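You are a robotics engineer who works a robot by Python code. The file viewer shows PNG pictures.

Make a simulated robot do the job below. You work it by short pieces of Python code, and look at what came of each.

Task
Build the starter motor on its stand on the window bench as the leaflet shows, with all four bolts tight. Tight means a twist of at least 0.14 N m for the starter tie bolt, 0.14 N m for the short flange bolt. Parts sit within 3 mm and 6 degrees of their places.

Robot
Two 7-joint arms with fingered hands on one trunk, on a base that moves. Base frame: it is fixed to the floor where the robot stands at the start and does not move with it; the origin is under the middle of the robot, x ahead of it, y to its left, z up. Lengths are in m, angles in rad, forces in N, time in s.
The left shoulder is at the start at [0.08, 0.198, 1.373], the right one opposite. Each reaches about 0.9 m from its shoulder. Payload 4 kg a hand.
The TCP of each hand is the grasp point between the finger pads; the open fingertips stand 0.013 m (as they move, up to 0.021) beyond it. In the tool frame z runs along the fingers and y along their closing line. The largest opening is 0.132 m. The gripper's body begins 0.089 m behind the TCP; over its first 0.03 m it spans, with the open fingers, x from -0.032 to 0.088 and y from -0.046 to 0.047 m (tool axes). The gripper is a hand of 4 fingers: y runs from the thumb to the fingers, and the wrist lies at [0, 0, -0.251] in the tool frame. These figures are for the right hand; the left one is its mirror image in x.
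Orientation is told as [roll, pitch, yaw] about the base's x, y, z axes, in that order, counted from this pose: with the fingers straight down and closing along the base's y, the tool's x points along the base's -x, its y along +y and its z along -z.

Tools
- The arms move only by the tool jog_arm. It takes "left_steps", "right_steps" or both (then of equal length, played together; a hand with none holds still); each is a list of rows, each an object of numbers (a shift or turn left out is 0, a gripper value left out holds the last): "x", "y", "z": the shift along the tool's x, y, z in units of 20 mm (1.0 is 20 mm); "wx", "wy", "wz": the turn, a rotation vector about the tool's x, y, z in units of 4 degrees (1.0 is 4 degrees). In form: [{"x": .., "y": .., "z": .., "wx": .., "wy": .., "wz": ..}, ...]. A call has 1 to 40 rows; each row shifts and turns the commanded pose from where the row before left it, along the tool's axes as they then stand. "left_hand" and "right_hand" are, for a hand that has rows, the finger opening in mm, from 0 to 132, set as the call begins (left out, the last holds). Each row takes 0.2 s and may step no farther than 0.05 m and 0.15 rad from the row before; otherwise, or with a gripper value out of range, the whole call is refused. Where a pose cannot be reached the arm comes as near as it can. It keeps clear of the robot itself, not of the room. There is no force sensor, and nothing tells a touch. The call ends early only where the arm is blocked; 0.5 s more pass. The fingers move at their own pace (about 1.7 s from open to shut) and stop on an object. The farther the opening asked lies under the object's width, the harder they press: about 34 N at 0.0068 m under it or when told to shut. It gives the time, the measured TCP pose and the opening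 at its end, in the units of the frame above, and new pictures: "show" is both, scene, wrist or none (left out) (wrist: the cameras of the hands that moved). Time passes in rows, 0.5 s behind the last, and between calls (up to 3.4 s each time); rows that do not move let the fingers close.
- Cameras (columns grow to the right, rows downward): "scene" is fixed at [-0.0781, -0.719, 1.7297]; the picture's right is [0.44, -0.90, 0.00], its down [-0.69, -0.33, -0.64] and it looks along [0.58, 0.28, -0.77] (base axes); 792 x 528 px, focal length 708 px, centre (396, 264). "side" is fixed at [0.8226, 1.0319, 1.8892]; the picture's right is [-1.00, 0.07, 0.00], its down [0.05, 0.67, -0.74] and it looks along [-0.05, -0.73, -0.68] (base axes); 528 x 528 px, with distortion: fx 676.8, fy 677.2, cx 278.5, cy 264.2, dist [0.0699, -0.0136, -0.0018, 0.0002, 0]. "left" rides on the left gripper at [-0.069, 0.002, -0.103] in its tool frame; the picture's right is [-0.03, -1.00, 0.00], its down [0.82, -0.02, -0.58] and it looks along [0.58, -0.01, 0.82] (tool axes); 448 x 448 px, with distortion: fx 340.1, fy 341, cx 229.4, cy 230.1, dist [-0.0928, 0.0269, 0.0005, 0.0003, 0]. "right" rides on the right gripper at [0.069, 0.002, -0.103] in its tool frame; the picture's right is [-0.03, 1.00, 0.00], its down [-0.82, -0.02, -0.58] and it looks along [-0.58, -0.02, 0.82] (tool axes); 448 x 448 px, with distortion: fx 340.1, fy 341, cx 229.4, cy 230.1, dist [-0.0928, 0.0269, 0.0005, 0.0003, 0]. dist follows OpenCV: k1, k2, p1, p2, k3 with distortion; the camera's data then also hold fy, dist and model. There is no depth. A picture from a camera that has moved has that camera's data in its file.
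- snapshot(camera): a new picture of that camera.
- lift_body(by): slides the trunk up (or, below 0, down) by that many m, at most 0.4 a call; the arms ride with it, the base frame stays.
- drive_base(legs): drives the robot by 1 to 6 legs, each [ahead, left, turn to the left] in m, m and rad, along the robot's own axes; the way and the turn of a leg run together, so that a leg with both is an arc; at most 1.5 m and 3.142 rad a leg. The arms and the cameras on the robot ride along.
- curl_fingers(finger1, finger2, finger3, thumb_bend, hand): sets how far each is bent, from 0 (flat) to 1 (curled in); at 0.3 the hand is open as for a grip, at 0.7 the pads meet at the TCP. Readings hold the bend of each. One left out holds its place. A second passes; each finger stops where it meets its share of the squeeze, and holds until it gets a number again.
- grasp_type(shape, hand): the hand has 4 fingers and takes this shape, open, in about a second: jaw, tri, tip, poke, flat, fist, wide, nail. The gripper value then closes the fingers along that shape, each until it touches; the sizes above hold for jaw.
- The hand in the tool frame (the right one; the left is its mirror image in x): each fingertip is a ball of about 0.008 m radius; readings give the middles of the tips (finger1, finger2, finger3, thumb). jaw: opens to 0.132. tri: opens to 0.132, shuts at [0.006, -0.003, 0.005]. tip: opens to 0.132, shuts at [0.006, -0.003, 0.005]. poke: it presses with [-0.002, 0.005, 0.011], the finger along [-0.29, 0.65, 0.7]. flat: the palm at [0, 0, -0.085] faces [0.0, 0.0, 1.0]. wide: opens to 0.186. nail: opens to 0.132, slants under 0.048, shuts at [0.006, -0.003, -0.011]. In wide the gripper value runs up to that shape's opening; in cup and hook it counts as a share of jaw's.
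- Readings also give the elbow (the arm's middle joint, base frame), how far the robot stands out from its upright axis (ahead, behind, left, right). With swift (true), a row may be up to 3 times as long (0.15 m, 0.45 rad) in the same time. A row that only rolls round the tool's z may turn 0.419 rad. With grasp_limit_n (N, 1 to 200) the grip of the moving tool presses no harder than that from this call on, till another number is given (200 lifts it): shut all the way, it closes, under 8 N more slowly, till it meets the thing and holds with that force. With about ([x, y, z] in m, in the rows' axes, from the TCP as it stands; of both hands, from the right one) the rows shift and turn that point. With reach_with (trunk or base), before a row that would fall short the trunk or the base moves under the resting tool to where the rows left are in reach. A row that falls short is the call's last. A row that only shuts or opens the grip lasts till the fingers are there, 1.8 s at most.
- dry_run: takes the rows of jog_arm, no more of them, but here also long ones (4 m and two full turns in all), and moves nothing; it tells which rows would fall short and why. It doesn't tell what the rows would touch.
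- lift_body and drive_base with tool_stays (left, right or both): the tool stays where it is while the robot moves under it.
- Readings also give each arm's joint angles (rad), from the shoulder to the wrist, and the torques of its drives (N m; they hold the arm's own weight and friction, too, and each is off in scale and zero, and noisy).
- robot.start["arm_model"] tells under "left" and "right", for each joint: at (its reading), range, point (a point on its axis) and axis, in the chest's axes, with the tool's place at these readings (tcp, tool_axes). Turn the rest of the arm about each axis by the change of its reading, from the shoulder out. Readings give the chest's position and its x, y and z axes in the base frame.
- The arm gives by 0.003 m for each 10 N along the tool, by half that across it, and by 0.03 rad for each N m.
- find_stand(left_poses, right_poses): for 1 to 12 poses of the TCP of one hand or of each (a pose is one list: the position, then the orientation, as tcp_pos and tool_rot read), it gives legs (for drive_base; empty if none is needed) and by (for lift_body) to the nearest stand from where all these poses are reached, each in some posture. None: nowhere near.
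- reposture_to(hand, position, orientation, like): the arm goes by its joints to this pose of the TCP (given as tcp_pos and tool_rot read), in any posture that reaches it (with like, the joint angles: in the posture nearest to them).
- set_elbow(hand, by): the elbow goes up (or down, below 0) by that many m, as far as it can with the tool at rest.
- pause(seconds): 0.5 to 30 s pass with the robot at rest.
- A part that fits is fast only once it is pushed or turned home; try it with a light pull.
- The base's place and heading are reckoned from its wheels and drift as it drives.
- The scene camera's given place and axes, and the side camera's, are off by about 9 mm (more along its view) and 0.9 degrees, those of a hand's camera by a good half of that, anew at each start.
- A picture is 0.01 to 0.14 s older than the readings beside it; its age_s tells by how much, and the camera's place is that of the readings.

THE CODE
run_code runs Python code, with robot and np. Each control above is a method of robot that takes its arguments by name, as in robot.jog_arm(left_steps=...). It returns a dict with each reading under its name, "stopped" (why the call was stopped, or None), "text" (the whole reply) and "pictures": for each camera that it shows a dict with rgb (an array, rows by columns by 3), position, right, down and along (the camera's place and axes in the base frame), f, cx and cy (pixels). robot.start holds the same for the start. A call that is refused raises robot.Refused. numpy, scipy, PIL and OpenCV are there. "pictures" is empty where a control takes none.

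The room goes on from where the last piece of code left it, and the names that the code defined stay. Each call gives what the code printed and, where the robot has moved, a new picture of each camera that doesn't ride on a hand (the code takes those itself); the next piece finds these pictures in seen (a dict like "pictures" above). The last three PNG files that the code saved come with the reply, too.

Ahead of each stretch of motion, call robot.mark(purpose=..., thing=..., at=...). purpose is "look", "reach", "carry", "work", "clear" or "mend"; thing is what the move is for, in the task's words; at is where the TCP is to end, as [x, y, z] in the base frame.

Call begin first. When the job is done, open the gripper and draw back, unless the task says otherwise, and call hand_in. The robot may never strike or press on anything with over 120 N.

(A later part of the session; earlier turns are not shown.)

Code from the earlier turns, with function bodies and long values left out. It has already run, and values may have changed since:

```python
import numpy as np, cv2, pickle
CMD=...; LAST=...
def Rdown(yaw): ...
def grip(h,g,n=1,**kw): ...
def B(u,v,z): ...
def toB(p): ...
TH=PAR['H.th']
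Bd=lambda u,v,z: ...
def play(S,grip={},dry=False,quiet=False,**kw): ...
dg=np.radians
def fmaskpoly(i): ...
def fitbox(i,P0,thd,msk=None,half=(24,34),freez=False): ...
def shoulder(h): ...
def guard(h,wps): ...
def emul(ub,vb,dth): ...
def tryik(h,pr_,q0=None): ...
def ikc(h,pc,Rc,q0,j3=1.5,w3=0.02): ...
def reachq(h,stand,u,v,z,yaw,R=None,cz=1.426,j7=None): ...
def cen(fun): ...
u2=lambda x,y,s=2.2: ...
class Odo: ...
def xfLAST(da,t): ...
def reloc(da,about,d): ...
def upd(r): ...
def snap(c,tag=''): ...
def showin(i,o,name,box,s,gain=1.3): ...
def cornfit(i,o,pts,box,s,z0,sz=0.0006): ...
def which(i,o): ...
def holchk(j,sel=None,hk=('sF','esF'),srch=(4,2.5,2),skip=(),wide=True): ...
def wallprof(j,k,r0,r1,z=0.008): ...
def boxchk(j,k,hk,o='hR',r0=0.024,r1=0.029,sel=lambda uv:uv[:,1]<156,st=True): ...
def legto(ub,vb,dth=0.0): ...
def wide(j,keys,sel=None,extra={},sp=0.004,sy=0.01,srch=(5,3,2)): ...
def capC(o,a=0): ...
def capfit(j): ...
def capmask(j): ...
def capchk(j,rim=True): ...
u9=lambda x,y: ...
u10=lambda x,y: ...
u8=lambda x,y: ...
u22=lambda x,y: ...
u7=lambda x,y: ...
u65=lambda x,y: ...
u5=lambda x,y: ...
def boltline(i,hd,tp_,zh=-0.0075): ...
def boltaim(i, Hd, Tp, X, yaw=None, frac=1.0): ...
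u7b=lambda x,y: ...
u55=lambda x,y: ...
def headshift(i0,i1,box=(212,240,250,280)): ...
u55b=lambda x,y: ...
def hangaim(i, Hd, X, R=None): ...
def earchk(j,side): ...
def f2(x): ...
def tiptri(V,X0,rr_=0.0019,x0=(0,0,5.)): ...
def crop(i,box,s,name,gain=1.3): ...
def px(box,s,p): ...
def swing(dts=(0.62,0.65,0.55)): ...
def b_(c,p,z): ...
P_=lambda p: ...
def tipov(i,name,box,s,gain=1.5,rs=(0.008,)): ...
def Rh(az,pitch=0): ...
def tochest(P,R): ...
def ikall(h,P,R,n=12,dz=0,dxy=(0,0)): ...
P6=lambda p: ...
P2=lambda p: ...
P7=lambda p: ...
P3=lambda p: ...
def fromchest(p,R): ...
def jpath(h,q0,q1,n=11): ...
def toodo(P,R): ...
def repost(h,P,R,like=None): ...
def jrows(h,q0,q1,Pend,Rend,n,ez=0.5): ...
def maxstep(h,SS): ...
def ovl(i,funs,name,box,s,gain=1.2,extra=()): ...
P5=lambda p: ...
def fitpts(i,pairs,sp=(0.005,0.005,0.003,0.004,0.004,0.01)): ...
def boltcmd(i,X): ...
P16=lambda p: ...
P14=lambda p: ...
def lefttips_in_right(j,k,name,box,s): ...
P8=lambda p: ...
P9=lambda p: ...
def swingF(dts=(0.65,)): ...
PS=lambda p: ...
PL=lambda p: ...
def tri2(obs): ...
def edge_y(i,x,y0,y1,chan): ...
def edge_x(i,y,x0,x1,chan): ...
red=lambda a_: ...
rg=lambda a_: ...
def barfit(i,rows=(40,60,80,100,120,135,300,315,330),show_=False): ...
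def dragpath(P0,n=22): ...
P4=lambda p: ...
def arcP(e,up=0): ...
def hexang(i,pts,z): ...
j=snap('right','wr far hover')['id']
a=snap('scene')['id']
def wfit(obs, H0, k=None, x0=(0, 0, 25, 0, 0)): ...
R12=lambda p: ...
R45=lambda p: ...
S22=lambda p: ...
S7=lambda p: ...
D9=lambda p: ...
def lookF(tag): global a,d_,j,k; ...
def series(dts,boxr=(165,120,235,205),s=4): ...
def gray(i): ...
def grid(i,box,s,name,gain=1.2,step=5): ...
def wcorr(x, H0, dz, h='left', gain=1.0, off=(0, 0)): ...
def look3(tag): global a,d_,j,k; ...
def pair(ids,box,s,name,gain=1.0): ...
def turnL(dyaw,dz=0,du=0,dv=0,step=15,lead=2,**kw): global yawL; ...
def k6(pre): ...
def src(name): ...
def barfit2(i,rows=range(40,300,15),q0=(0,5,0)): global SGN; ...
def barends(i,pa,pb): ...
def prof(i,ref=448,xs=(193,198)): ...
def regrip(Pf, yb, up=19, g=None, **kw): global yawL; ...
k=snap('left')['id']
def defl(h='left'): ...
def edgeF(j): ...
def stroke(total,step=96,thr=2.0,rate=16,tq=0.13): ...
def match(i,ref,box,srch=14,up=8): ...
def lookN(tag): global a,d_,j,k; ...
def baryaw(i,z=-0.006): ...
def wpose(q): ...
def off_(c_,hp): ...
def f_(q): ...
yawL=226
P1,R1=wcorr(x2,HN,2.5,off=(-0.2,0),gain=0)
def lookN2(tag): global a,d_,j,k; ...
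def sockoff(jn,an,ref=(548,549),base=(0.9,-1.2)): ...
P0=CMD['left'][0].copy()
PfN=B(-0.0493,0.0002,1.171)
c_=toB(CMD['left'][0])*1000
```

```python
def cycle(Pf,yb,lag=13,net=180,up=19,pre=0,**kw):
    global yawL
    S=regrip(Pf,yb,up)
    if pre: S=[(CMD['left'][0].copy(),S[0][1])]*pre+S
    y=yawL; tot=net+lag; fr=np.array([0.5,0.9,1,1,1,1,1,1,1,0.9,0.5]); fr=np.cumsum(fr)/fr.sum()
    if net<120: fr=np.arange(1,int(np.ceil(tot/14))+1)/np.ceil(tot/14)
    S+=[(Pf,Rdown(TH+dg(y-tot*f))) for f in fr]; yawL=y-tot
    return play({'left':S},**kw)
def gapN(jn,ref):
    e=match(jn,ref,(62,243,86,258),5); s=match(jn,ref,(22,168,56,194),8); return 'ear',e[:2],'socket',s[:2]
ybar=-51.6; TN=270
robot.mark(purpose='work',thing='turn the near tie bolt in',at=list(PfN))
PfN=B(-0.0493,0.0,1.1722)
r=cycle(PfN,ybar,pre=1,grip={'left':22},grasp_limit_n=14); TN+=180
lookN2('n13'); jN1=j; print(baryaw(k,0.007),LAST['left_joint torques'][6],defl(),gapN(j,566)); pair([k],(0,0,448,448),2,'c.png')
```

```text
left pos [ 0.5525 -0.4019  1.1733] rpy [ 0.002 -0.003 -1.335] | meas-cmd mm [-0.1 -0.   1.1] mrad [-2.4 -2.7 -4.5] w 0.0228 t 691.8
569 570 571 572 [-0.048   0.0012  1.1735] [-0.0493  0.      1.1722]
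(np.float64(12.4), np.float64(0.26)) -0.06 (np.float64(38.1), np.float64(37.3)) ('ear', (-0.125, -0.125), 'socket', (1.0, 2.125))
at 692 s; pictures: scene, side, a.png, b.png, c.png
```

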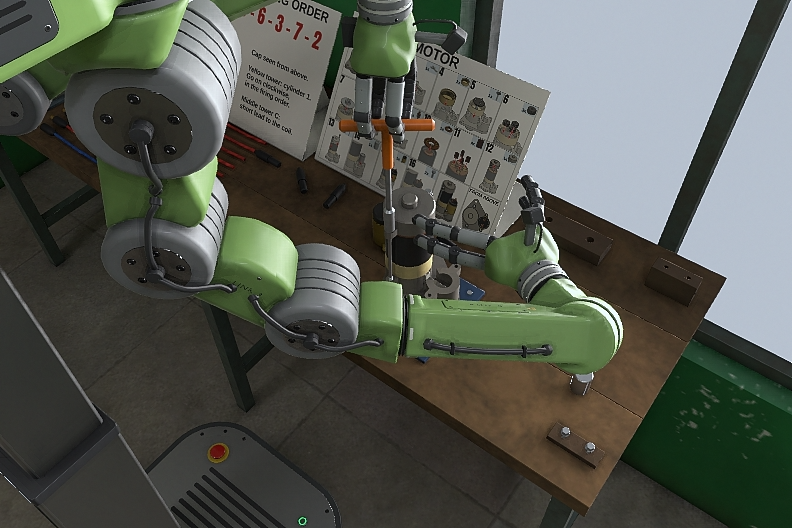

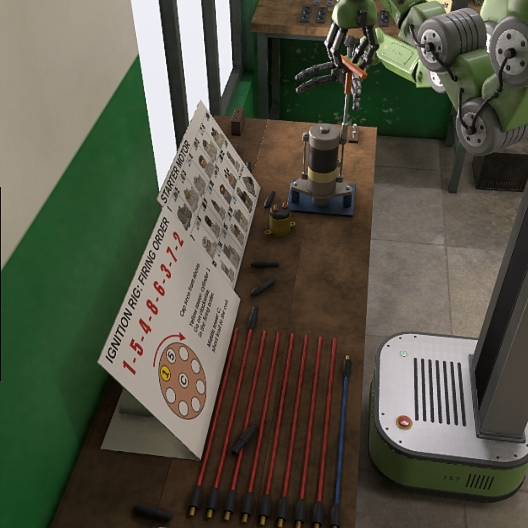

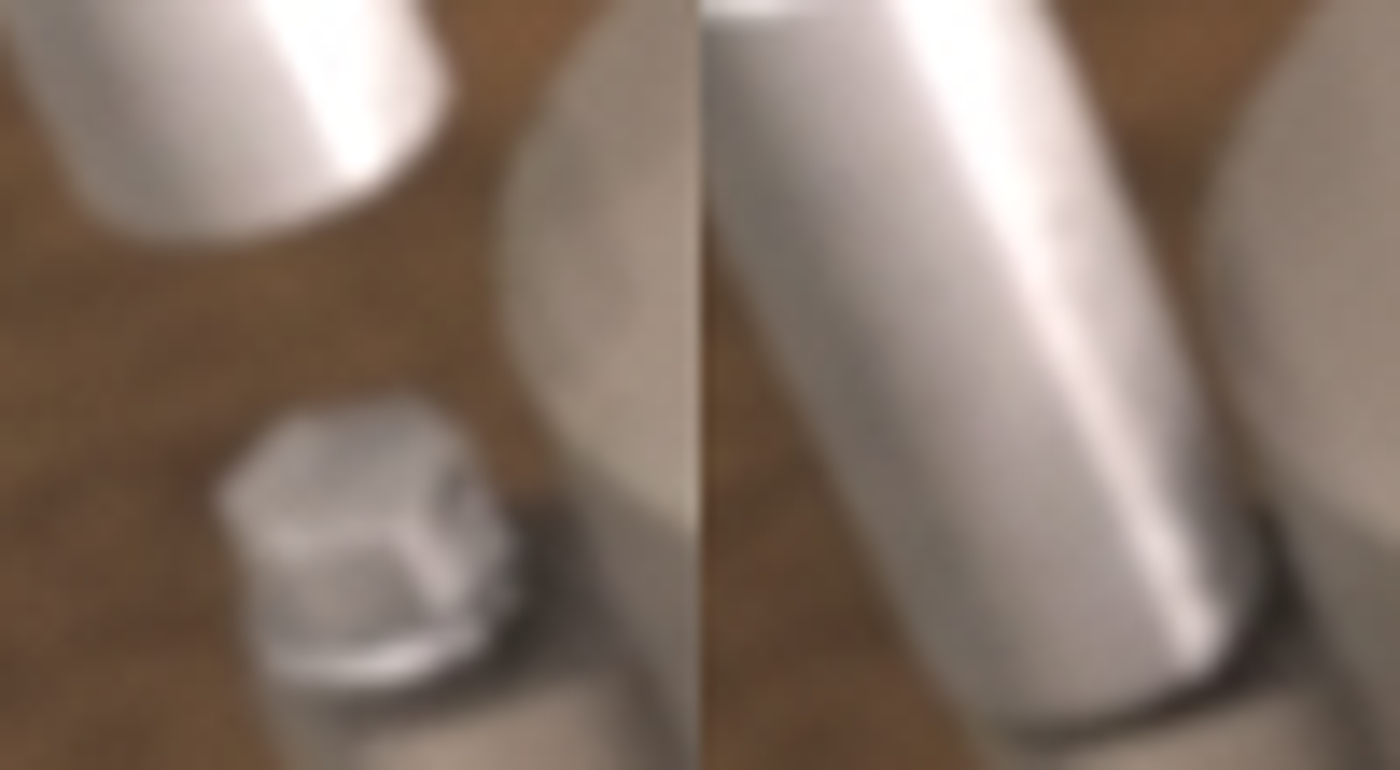

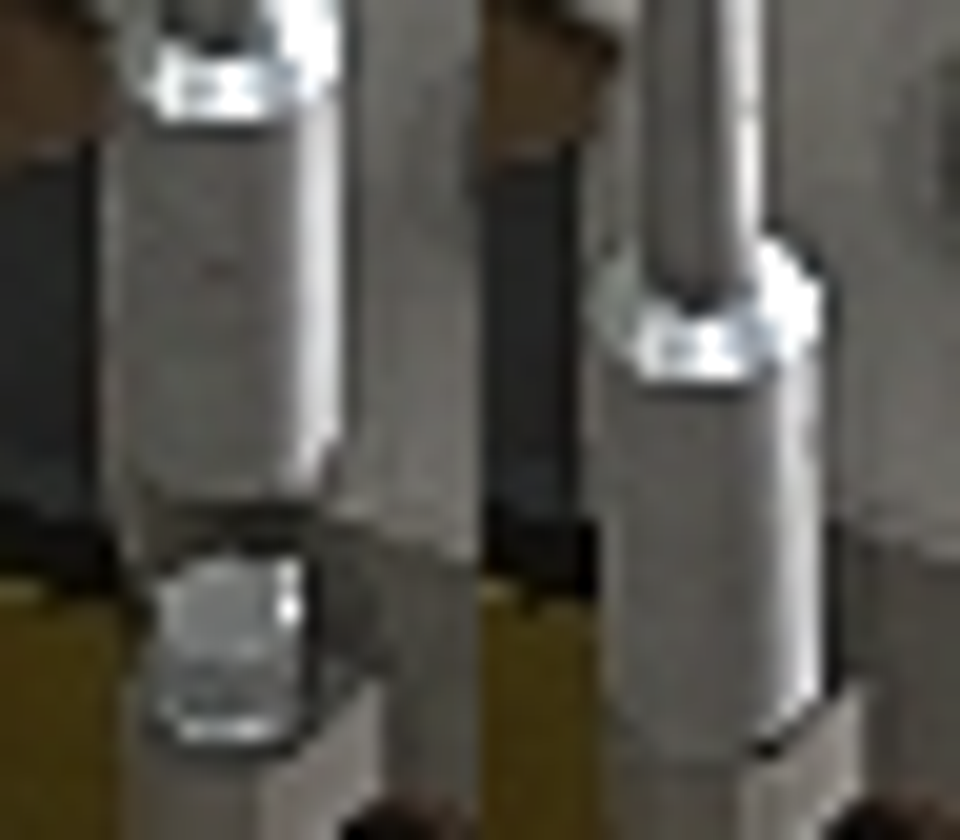

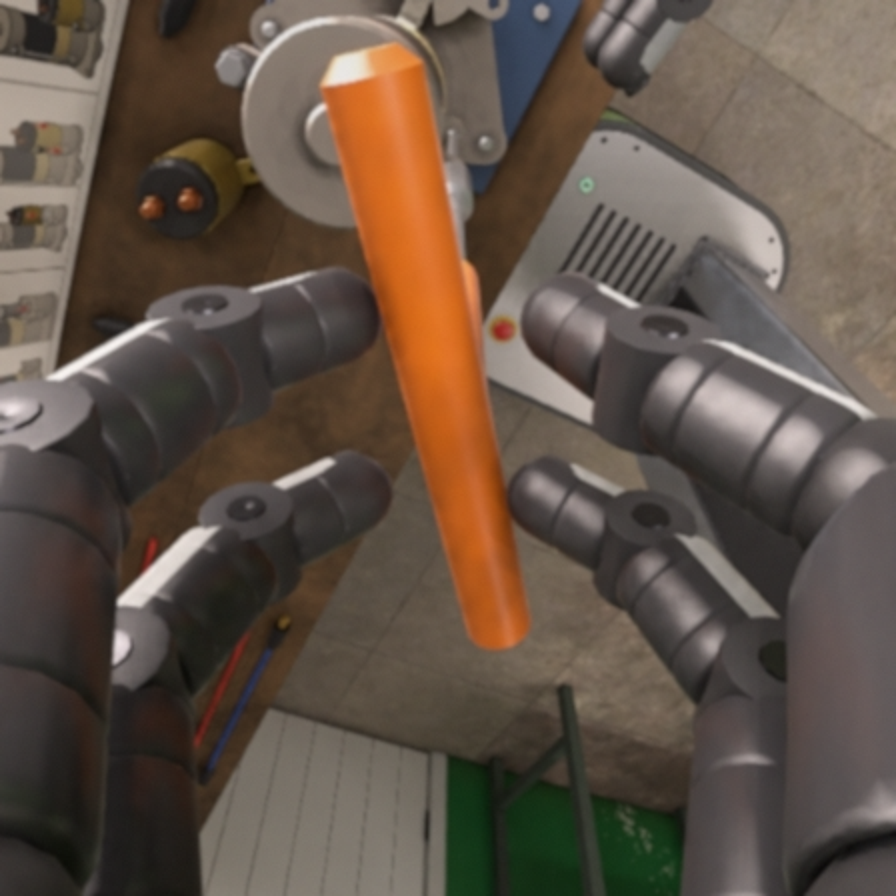

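```python
ids=[jN1]
for c in range(3):
    PfN=PfN+Bd(0,0,-0.42)
    r=cycle(PfN,ybar-0.5,lag=12.5,quiet=True); TN+=180
    k=snap('left')['id']; j=snap('right')['id']; ids.append(j); by=baryaw(k,0.007); ybar=yawL+by[0]+0.5
    print(TN,by,LAST['left_joint torques'][6],defl(),gapN(j,jN1),LAST['stopped'],round(ybar,1))
    if by[0]>15.5 or LAST['stopped']: break
pair(ids,(45,215,90,260),9,'a.png'); pair([k],(0,0,448,448),2,'c.png')
```

```text
630 (np.float64(11.3), np.float64(0.21)) -0.06 (np.float64(38.1), np.float64(37.3)) ('ear', (0.25, 0.25), 'socket', (0.5, 1.0)) None -52.8
810 (np.float64(11.5), np.float64(0.25)) -0.01 (np.float64(38.1), np.float64(37.3)) ('ear', (0.125, 0.25), 'socket', (0.625, 1.5)) None -53.8
990 (np.float64(11.4), np.float64(0.28)) 0.02 (np.float64(38.1), np.float64(37.3)) ('ear', (0.0, 0.0), 'socket', (0.5, 2.25)) None -54.9
at 709 s; pictures: scene, side, a.png, c.png
```

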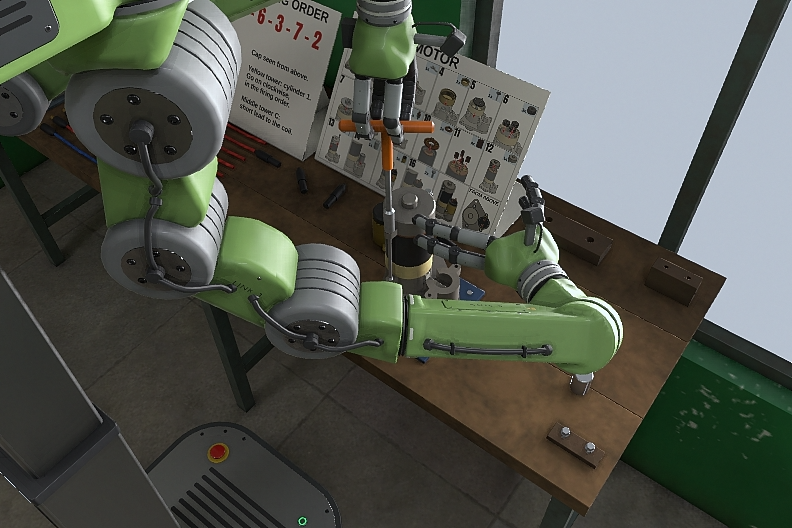

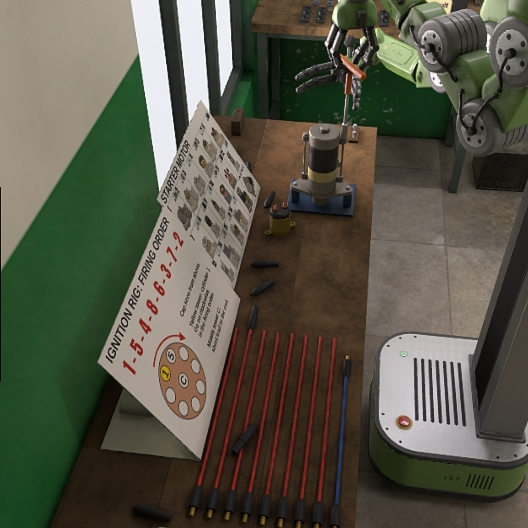

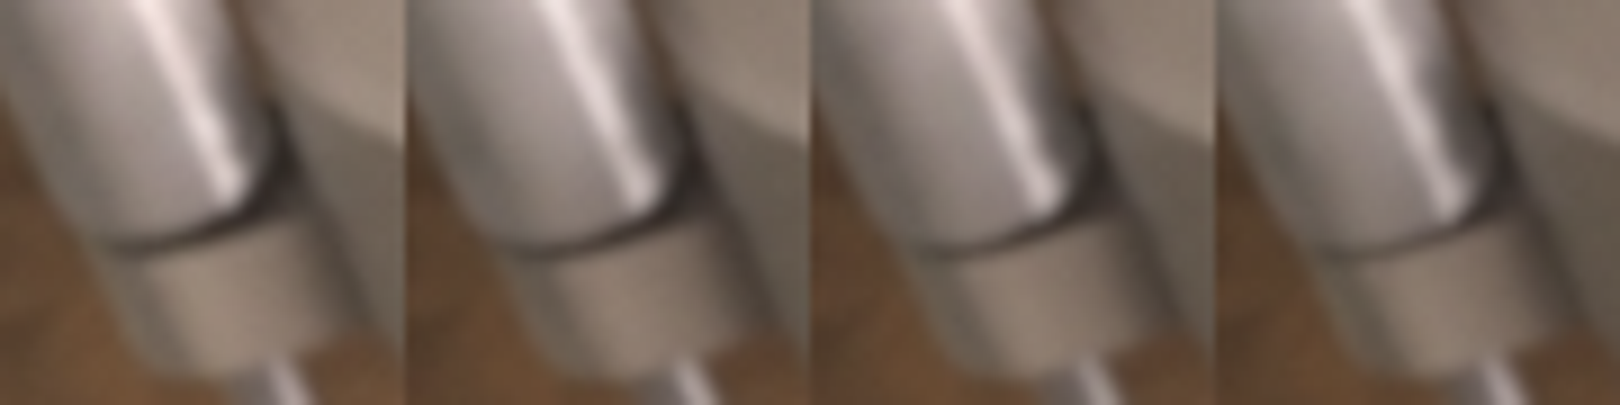

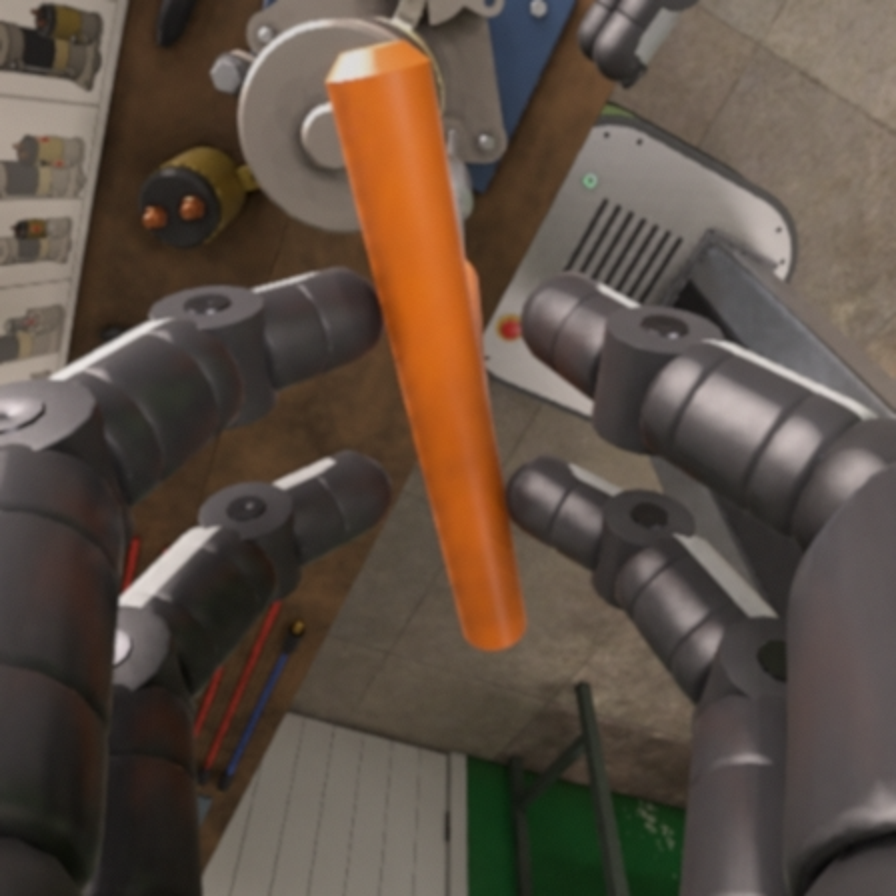

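```python
ybar=-55.4; PfN=PfN+Bd(0,0,-0.42)
r=play({'left':regrip(PfN,ybar)},quiet=True)
hit=stroke(191.5,48,thr=1.5,rate=16,tq=0.15)
k=snap('left')['id']; j=snap('right')['id']; ids.append(j); by=baryaw(k,0.007); TN+=180
print(TN,hit,yawL,by,gapN(j,jN1))
pair(ids[-3:],(45,215,90,260),11,'a.png')
```

```text
start (np.float64(38.1), np.float64(37.3)) -0.08
yaw 76.6 diag 38.1 37.3 J7 0.0 yaw err mrad -2.9 None
yaw 28.6 diag 38.1 37.3 J7 -0.06 yaw err mrad -3.1 None
yaw -19.4 diag 38.1 37.3 J7 -0.01 yaw err mrad -1.4 None
yaw -66.9 diag 38.1 37.3 J7 -0.05 yaw err mrad -0.3 None
1170 False -66.9 (np.float64(11.4), np.float64(0.3)) ('ear', (0.125, 0.125), 'socket', (1.25, 3.125))
at 717 s; pictures: scene, side, a.png
```

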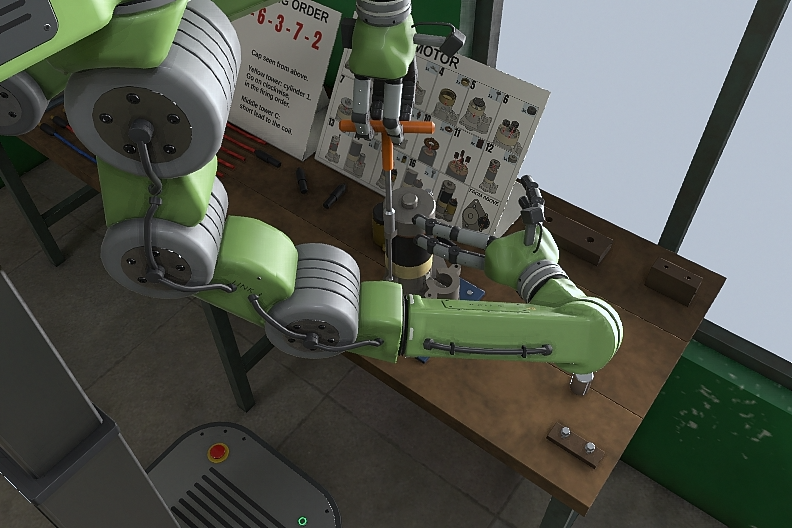

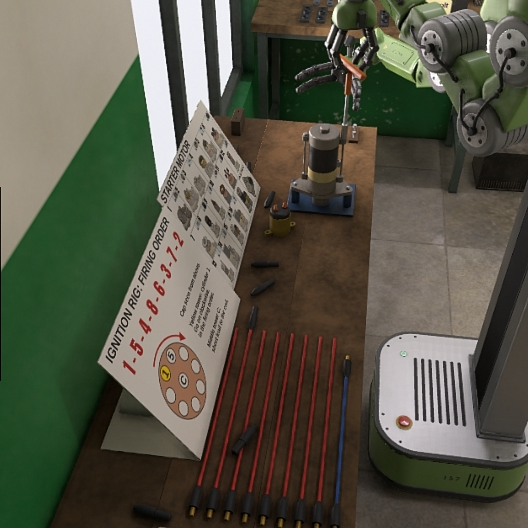

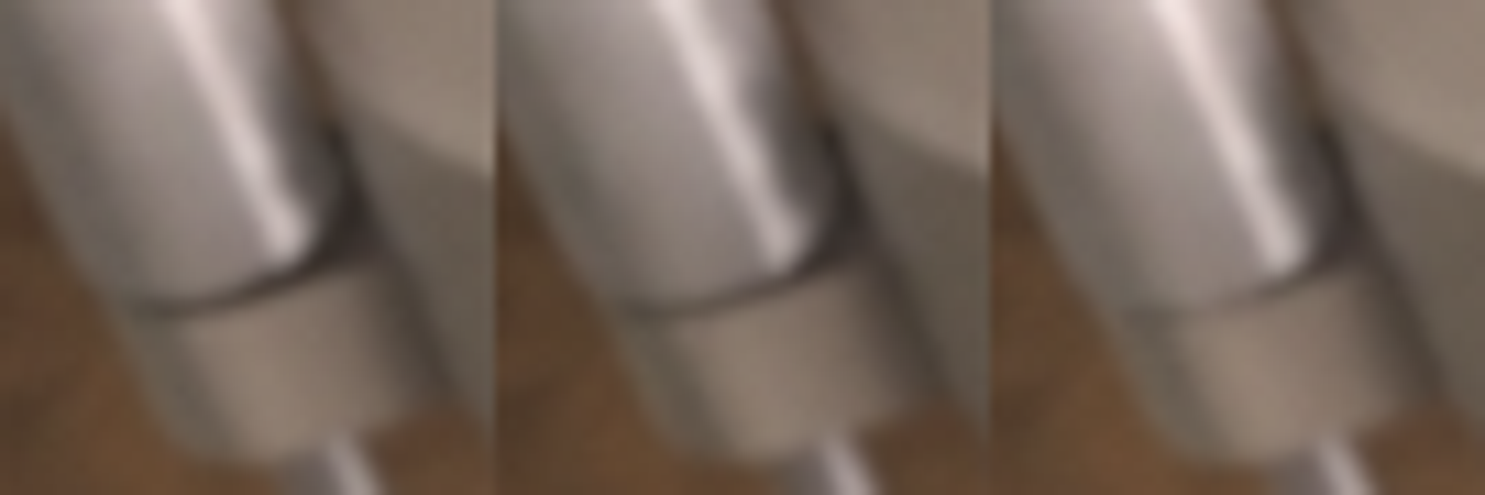

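```python
jR=j
def stroke2(total,step,thr=3.5,rate=9,tq=0.22,watch=None):
    d0=defl(); done=0
    while done<total-0.1:
        s=min(step,total-done); turnL(-s,step=rate,quiet=True); done+=s
        d=defl(); T=LAST['left_joint torques'][6]; kk=snap('left')['id']; ex=watch() if watch else ''
        print('yaw',round(yawL,1),'diag',round(float(d[0]-d0[0]),1),'J7',T,'lag',float(baryaw(kk,0.007)[0]),ex,LAST['stopped'])
        if d[0]-d0[0]>thr or LAST['stopped'] or abs(T)>tq: return True
    return False
def wN():
    jn=snap('right')['id']; return 'near ear',match(jn,jR,(62,246,86,258),4)[:2],'far ear',match(jn,jR,(188,200,210,212),4)[:2]
PfN=PfN+Bd(0,0,-0.42)
robot.mark(purpose='work',thing='tighten the near tie bolt',at=list(PfN))
r=play({'left':regrip(PfN,ybar)},quiet=True)
hit=stroke2(191.5,27.4,watch=wN); print(hit)
j=snap('right')['id']; k=snap('left')['id']; pair([jR,j],(45,150,220,280),5,'a.png'); pair([k],(0,0,448,448),2,'c.png')
```

```text
yaw 97.2 diag 0.0 J7 -0.01 lag 9.7 ('near ear', (-0.125, 0.0), 'far ear', (-0.25, 0.0)) None
yaw 69.8 diag 0.0 J7 0.0 lag 11.2 ('near ear', (-0.125, -0.125), 'far ear', (-0.125, -0.125)) None
yaw 42.4 diag 0.0 J7 -0.06 lag 11.1 ('near ear', (0.0, -0.125), 'far ear', (0.0, -0.125)) None
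yaw 15.0 diag 0.0 J7 -0.07 lag 10.4 ('near ear', (0.25, -0.125), 'far ear', (0.5, -0.25)) None
yaw -12.4 diag 0.0 J7 -0.01 lag 11.1 ('near ear', (0.25, 0.0), 'far ear', (0.5, -0.125)) None
yaw -39.8 diag 0.0 J7 -0.06 lag 11.6 ('near ear', (0.125, 0.0), 'far ear', (0.375, -0.25)) None
yaw -66.9 diag 1.0 J7 -0.09 lag 13.6 ('near ear', (0.0, -0.125), 'far ear', (0.375, -0.25)) None
False
at 729 s; pictures: scene, side, a.png, c.png
```

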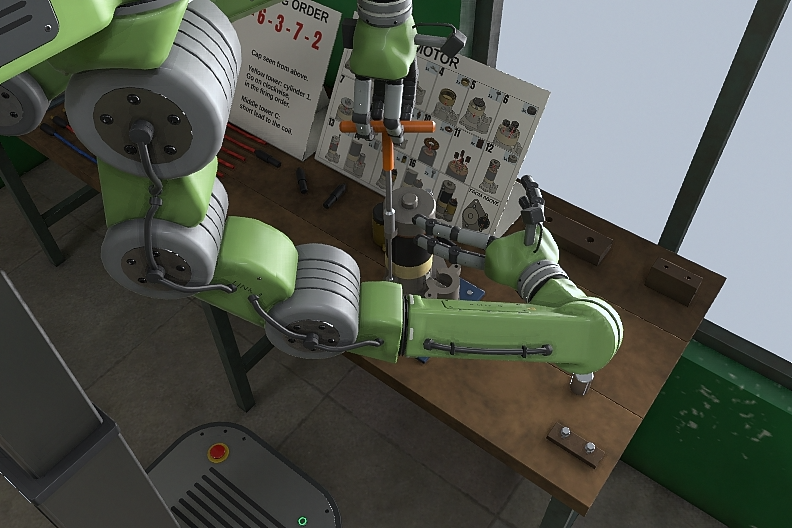

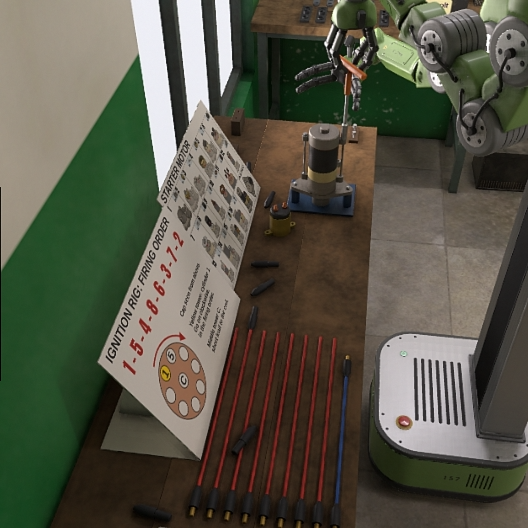

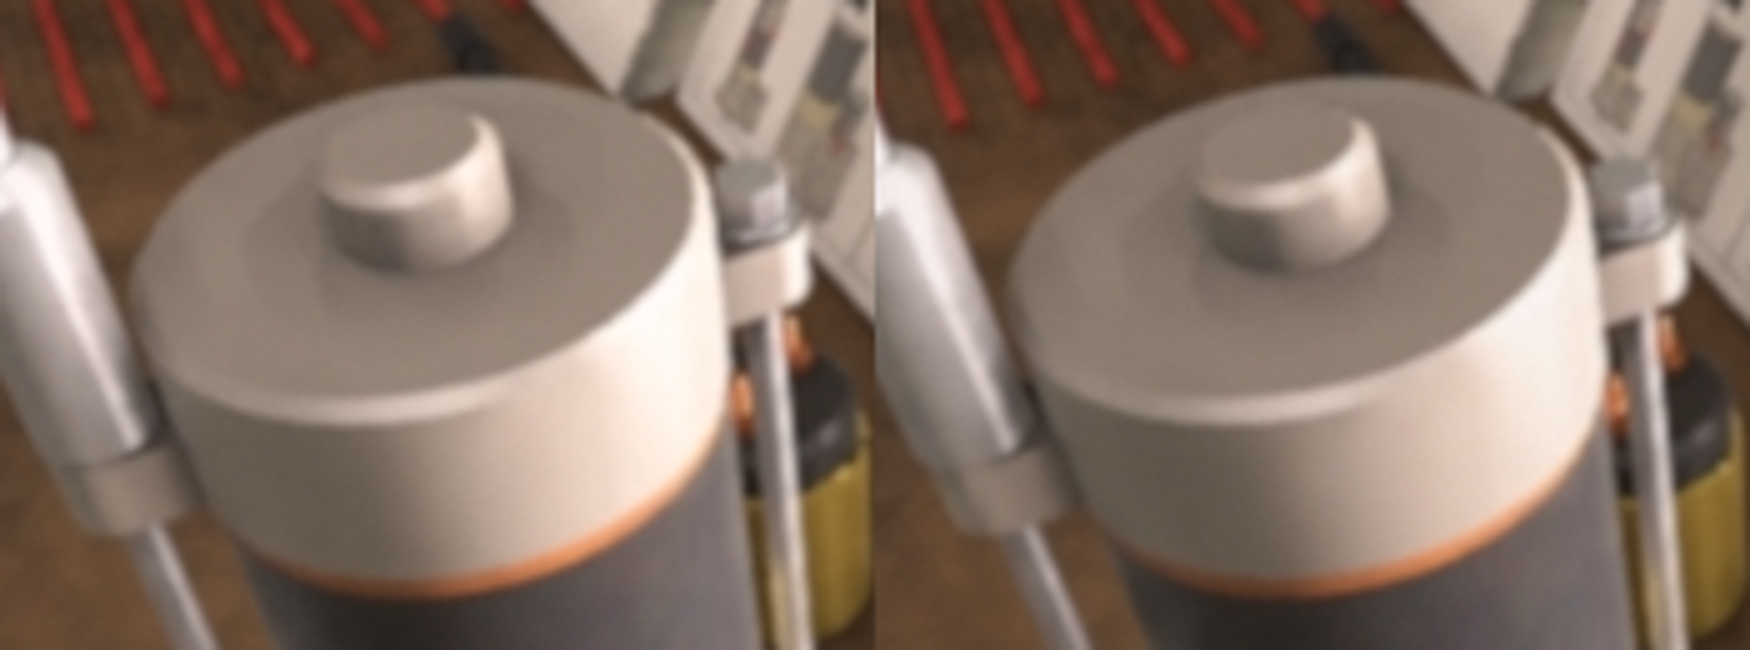

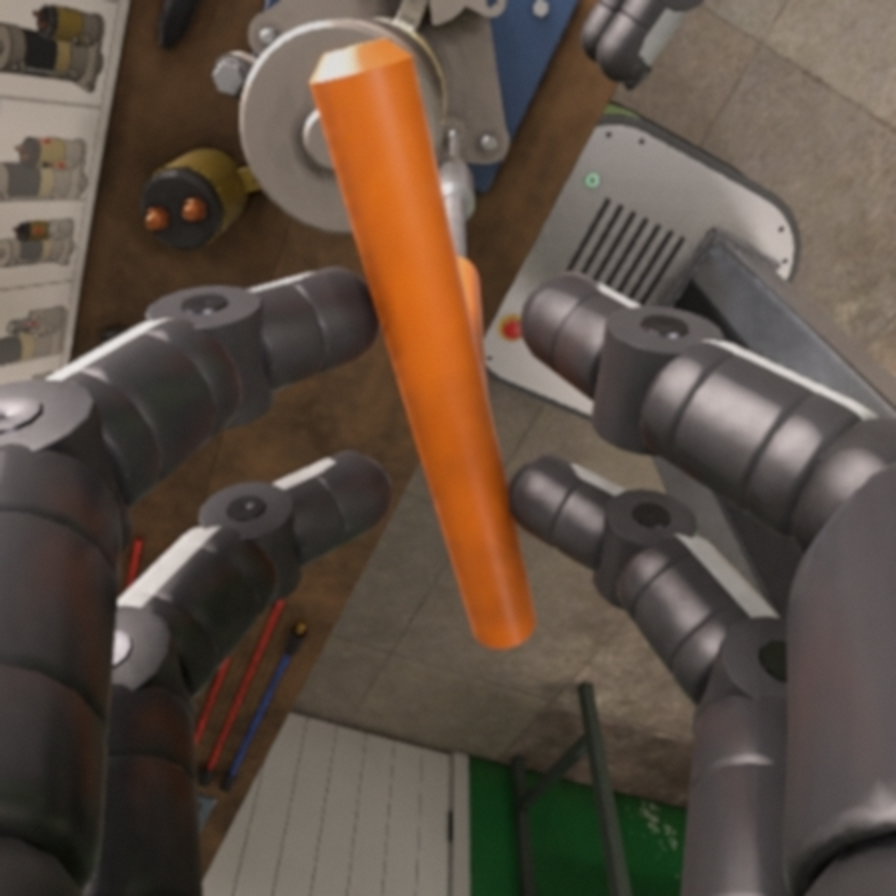

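```python
ybar=-54.3; PfN=PfN+Bd(0,0,-0.3)
r=play({'left':regrip(PfN,ybar)},quiet=True)
turnL(-12,step=6,quiet=True)
hit=stroke2(165,15,thr=6,rate=7.5,tq=0.24,watch=wN); print(hit)
j=snap('right')['id']; k=snap('left')['id']; pair([jR,j],(45,150,220,280),5,'a.png'); pair([k],(0,0,448,448),2,'c.png'); print(LAST['left_fingertips'],LAST['left_joint torques'])
```

```text
yaw 98.7 diag 1.8 J7 -0.05 lag 12.3 ('near ear', (0.25, 0.125), 'far ear', (0.5, -0.25)) None
yaw 83.7 diag 1.8 J7 -0.09 lag 13.3 ('near ear', (0.125, 0.25), 'far ear', (0.5, -0.125)) None
yaw 68.7 diag 0.6 J7 -0.12 lag 14.3 ('near ear', (0.0, 0.0), 'far ear', (0.375, -0.25)) None
yaw 53.7 diag -1.3 J7 -0.14 lag 14.1 ('near ear', (0.125, 0.125), 'far ear', (0.375, -0.25)) None
yaw 38.7 diag 0.1 J7 -0.1 lag 15.2 ('near ear', (0.125, 0.25), 'far ear', (0.375, -0.25)) None
yaw 23.7 diag 1.4 J7 -0.09 lag 15.3 ('near ear', (0.375, 0.25), 'far ear', (0.5, -0.25)) None
yaw 8.7 diag 0.9 J7 -0.1 lag 15.0 ('near ear', (0.125, 0.25), 'far ear', (0.25, -0.25)) None
yaw -6.3 diag 1.6 J7 -0.12 lag 15.7 ('near ear', (0.125, 0.375), 'far ear', (0.25, -0.25)) None
yaw -21.3 diag 0.3 J7 -0.17 lag 14.2 ('near ear', (0.25, 0.5), 'far ear', (0.25, -0.25)) None
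yaw -36.3 diag 0.3 J7 -0.16 lag 15.8 ('near ear', (0.375, 0.75), 'far ear', (0.25, -0.25)) None
yaw -51.3 diag -0.2 J7 -0.18 lag 15.9 ('near ear', (0.375, 0.75), 'far ear', (0.25, -0.25)) None
False
[[-0.0182, 0.0194, 0.0052], [0.018, 0.0192, 0.0049], [0.0185, -0.0189, 0.0043], [-0.0194, -0.0181, 0.0057]] [-0.64, 12.23, 12.79, 6.3, 0.09, -0.18, -0.18]
at 742 s; pictures: scene, side, a.png, c.png
```

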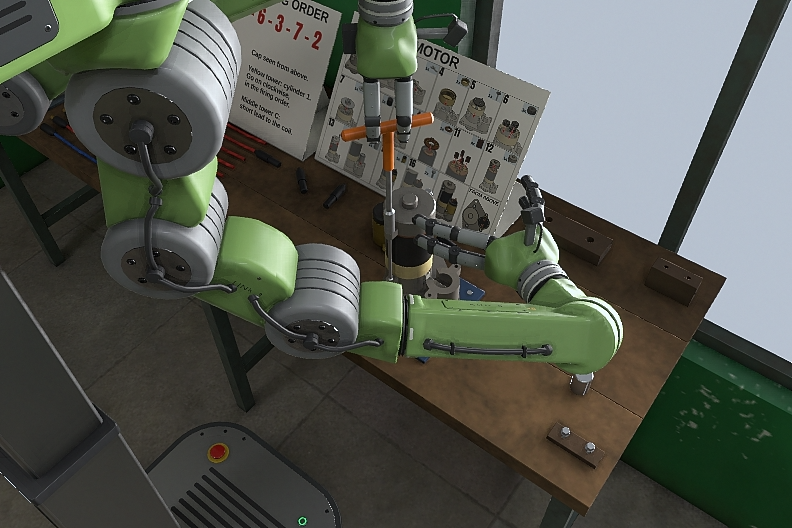

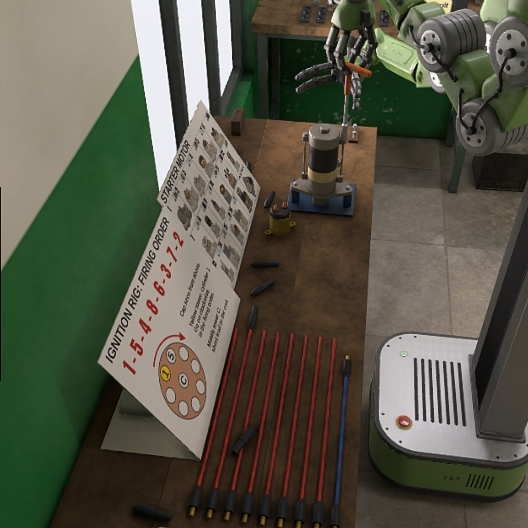

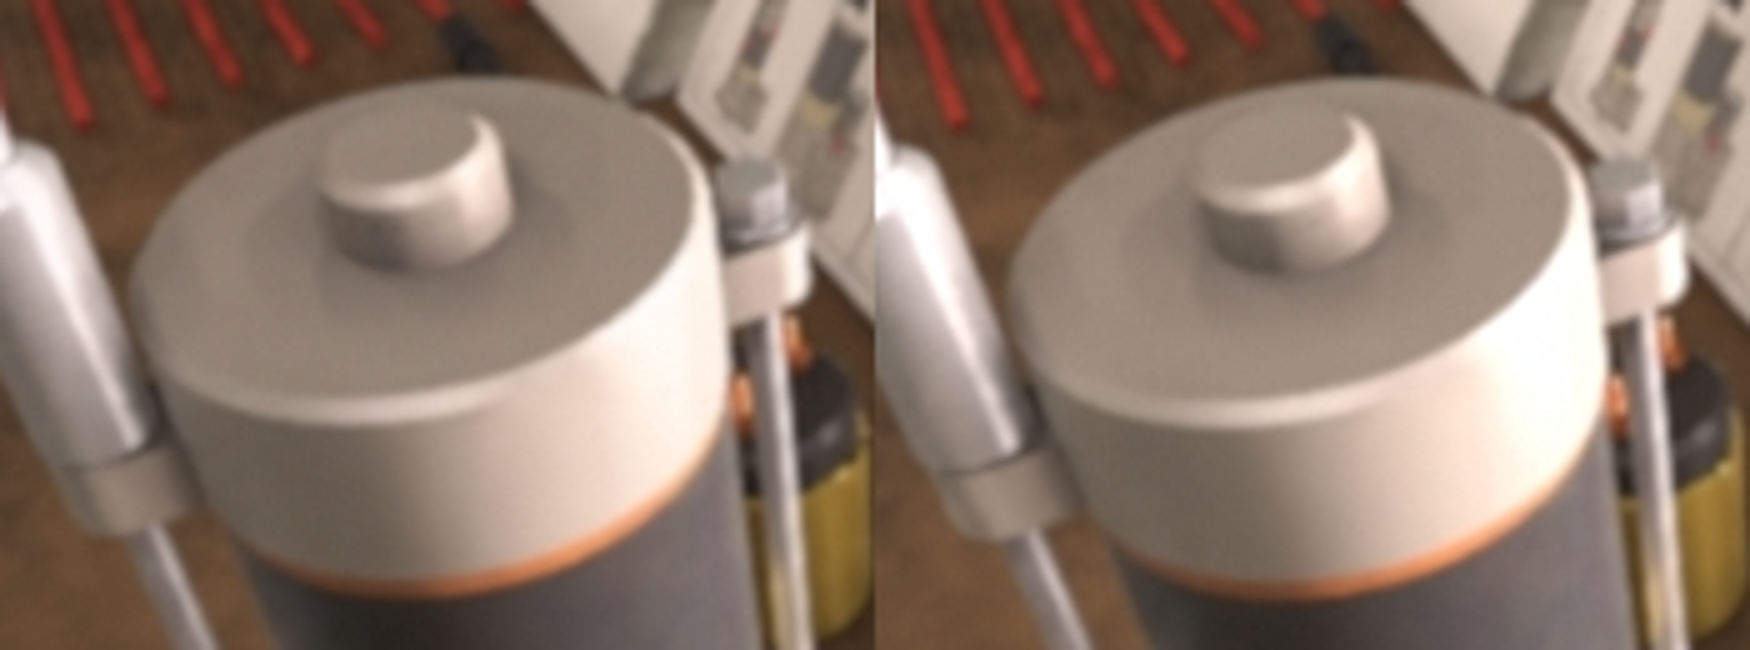

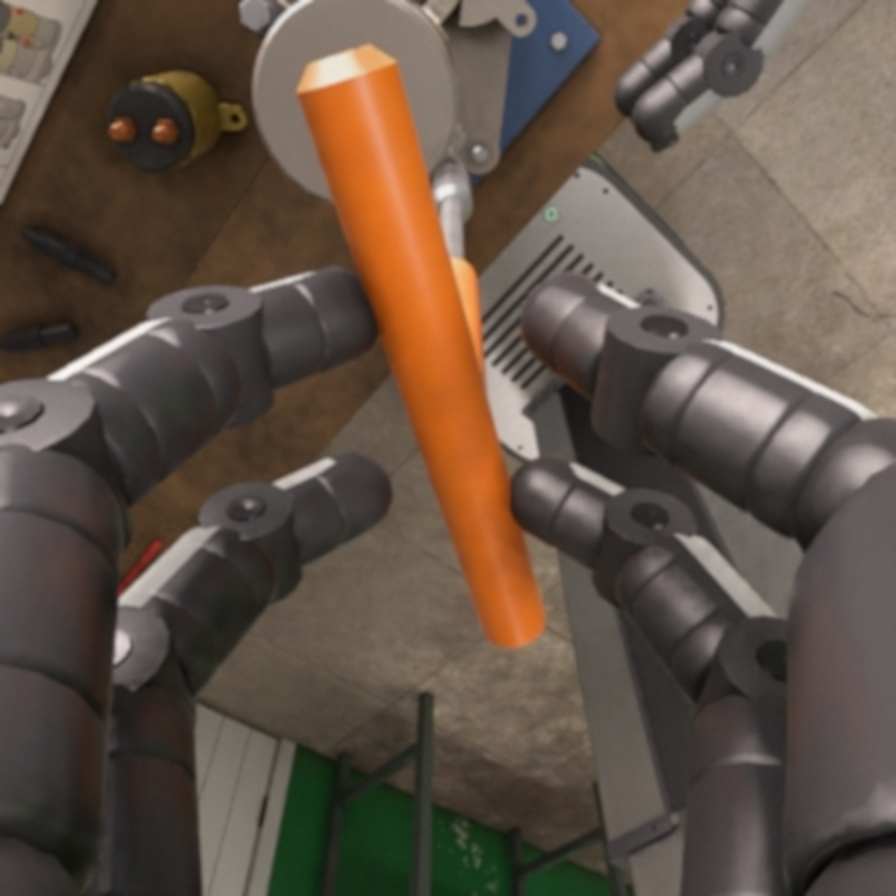

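```python
ybar=-36.0; PfN=PfN+Bd(0,0,-0.3)
r=play({'left':regrip(PfN,ybar)},quiet=True); print('free',LAST['left_joint torques'][6])
turnL(-45,step=9,quiet=True); print(LAST['left_joint torques'][6])
hit=stroke2(150,25,thr=6,rate=8.4,tq=0.265,watch=wN); print(hit)
j=snap('right')['id']; k=snap('left')['id']; pair([jR,j],(45,150,220,280),5,'a.png'); pair([k],(0,0,448,448),2,'c.png'); print(LAST['left_fingertips'],LAST['left_joint torques'])
```

```text
free -0.03
-0.22
yaw 74.0 diag -4.3 J7 -0.21 lag 19.0 ('near ear', (0.25, 1.125), 'far ear', (0.0, -0.375)) None
yaw 49.0 diag -6.3 J7 -0.27 lag 18.5 ('near ear', (0.25, 1.375), 'far ear', (0.0, -0.375)) None
True
[[-0.0178, 0.0198, 0.006], [0.018, 0.0192, 0.0049], [0.0183, -0.0198, 0.0051], [-0.0194, -0.0181, 0.0057]] [-1.36, 13.29, 14.5, 6.81, 0.35, -0.18, -0.27]
at 749 s; pictures: scene, side, a.png, c.png
```

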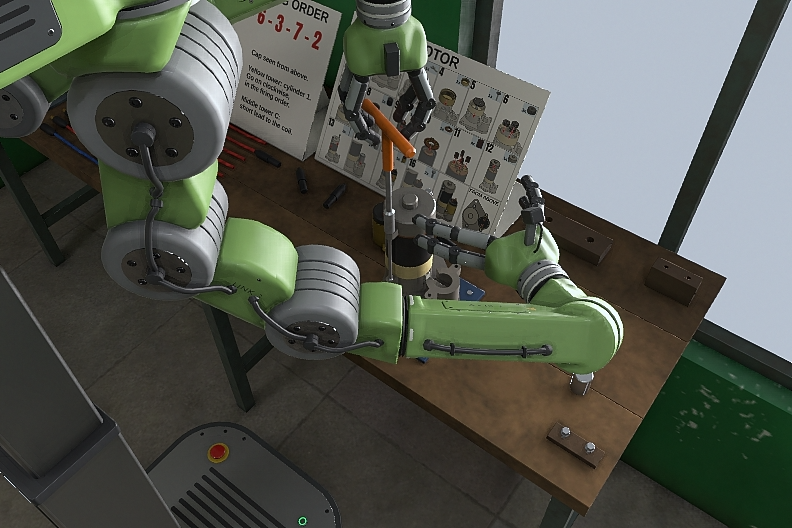

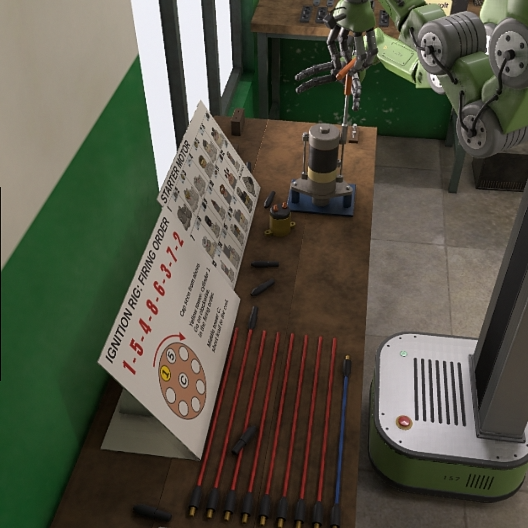

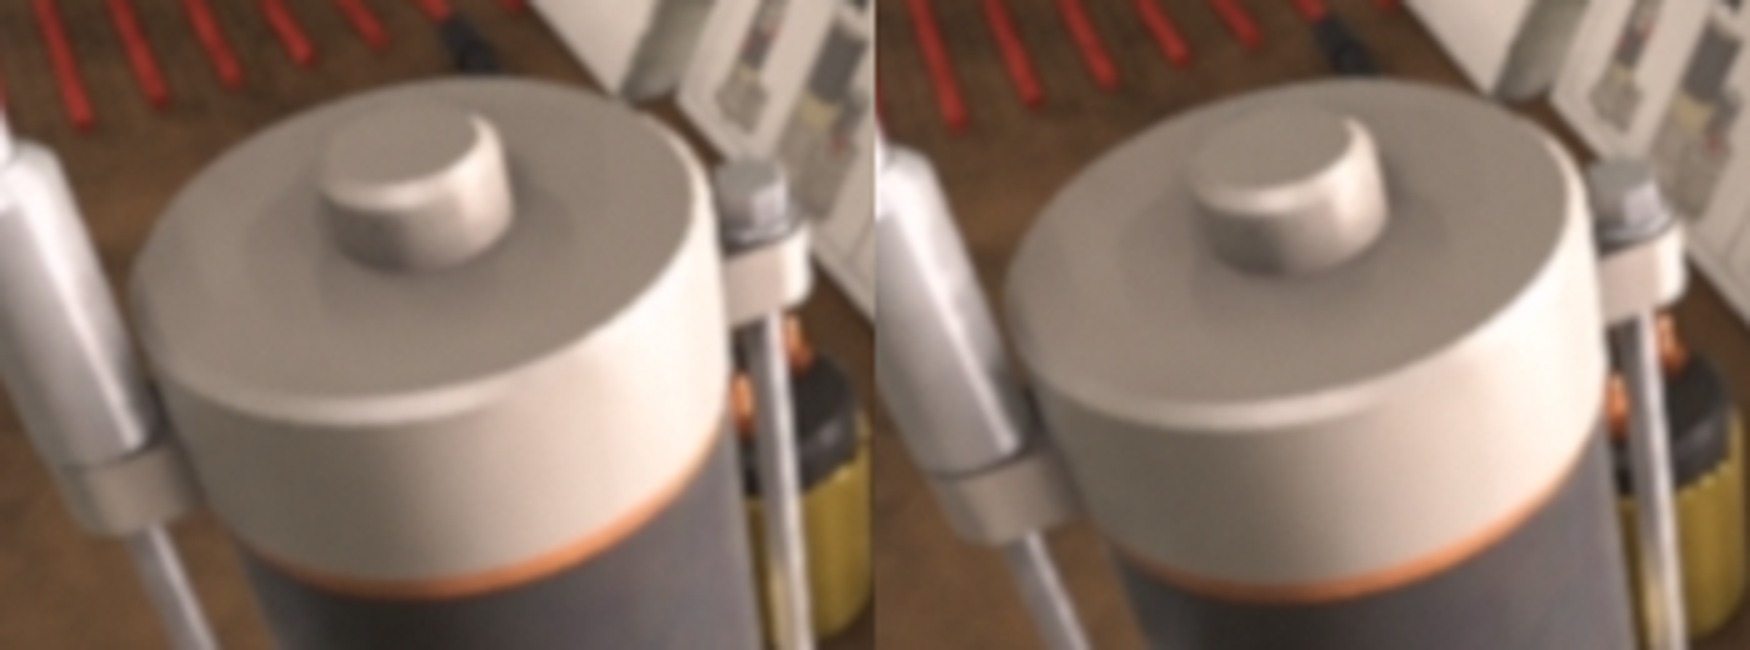

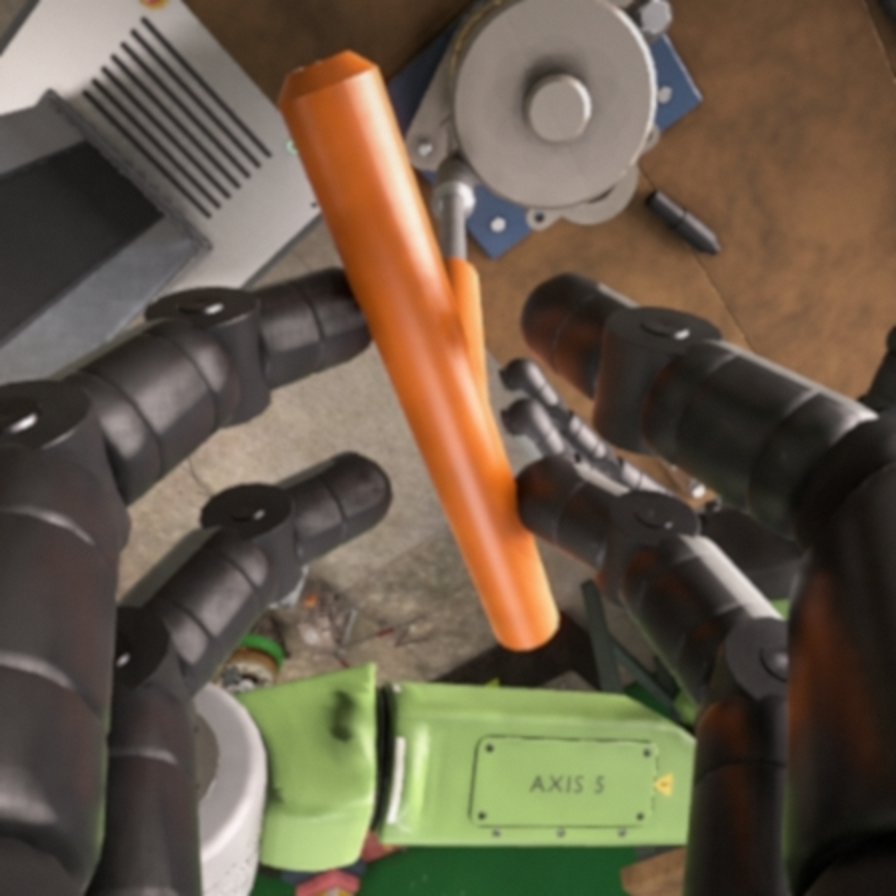

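```python
robot.mark(purpose='reach',thing='wrench T-bar, fingertips under it',at=list(B(-0.0493,0.0,1.147)))
yb=66.5
S=[(PfN,Rdown(TH+dg(56))),(PfN,Rdown(TH+dg(63))),(B(-0.0493,0.0,1.166),Rdown(TH+dg(yb))),(B(-0.0493,0.0,1.158),Rdown(TH+dg(yb))),(B(-0.0493,0.0,1.151),Rdown(TH+dg(yb))),(B(-0.0493,0.0,1.147),Rdown(TH+dg(yb)))]
yawL=yb; r=play({'left':S}); k=snap('left')['id']; print(baryaw(k,-0.014))
grip('left',0,grasp_limit_n=7)
lookN('n20'); pair([k],(0,0,448,448),2,'c.png'); print(baryaw(k,-0.014))
```

```text
left pos [ 0.5524 -0.4012  1.1471] rpy [-0.005  0.002  0.958] | meas-cmd mm [-0.2  0.7  0.1] mrad [-4.5 -2.9  0.4] w 0.0219 t 750.8
(np.float64(4.2), np.float64(-1.24))
left pos [ 0.5526 -0.4006  1.1471] rpy [-0.003  0.002  0.958] | meas-cmd mm [-0.   1.3  0.1] mrad [-3.4 -1.3  0.4] w 0.0001 t 752.3
tips [[-18.5, 5.9, 5.0], [17.9, 5.6, 4.5], [17.9, -6.8, 5.4], [-19.3, -6.5, 5.0]] [0.71, 0.71, 0.71, 0.7]
628 629 630 631 [-0.0488  0.0015  1.1476] [-0.0493  0.      1.147 ]
(np.float64(4.3), np.float64(-1.26))
at 752 s; pictures: scene, side, a.png, b.png, c.png
```

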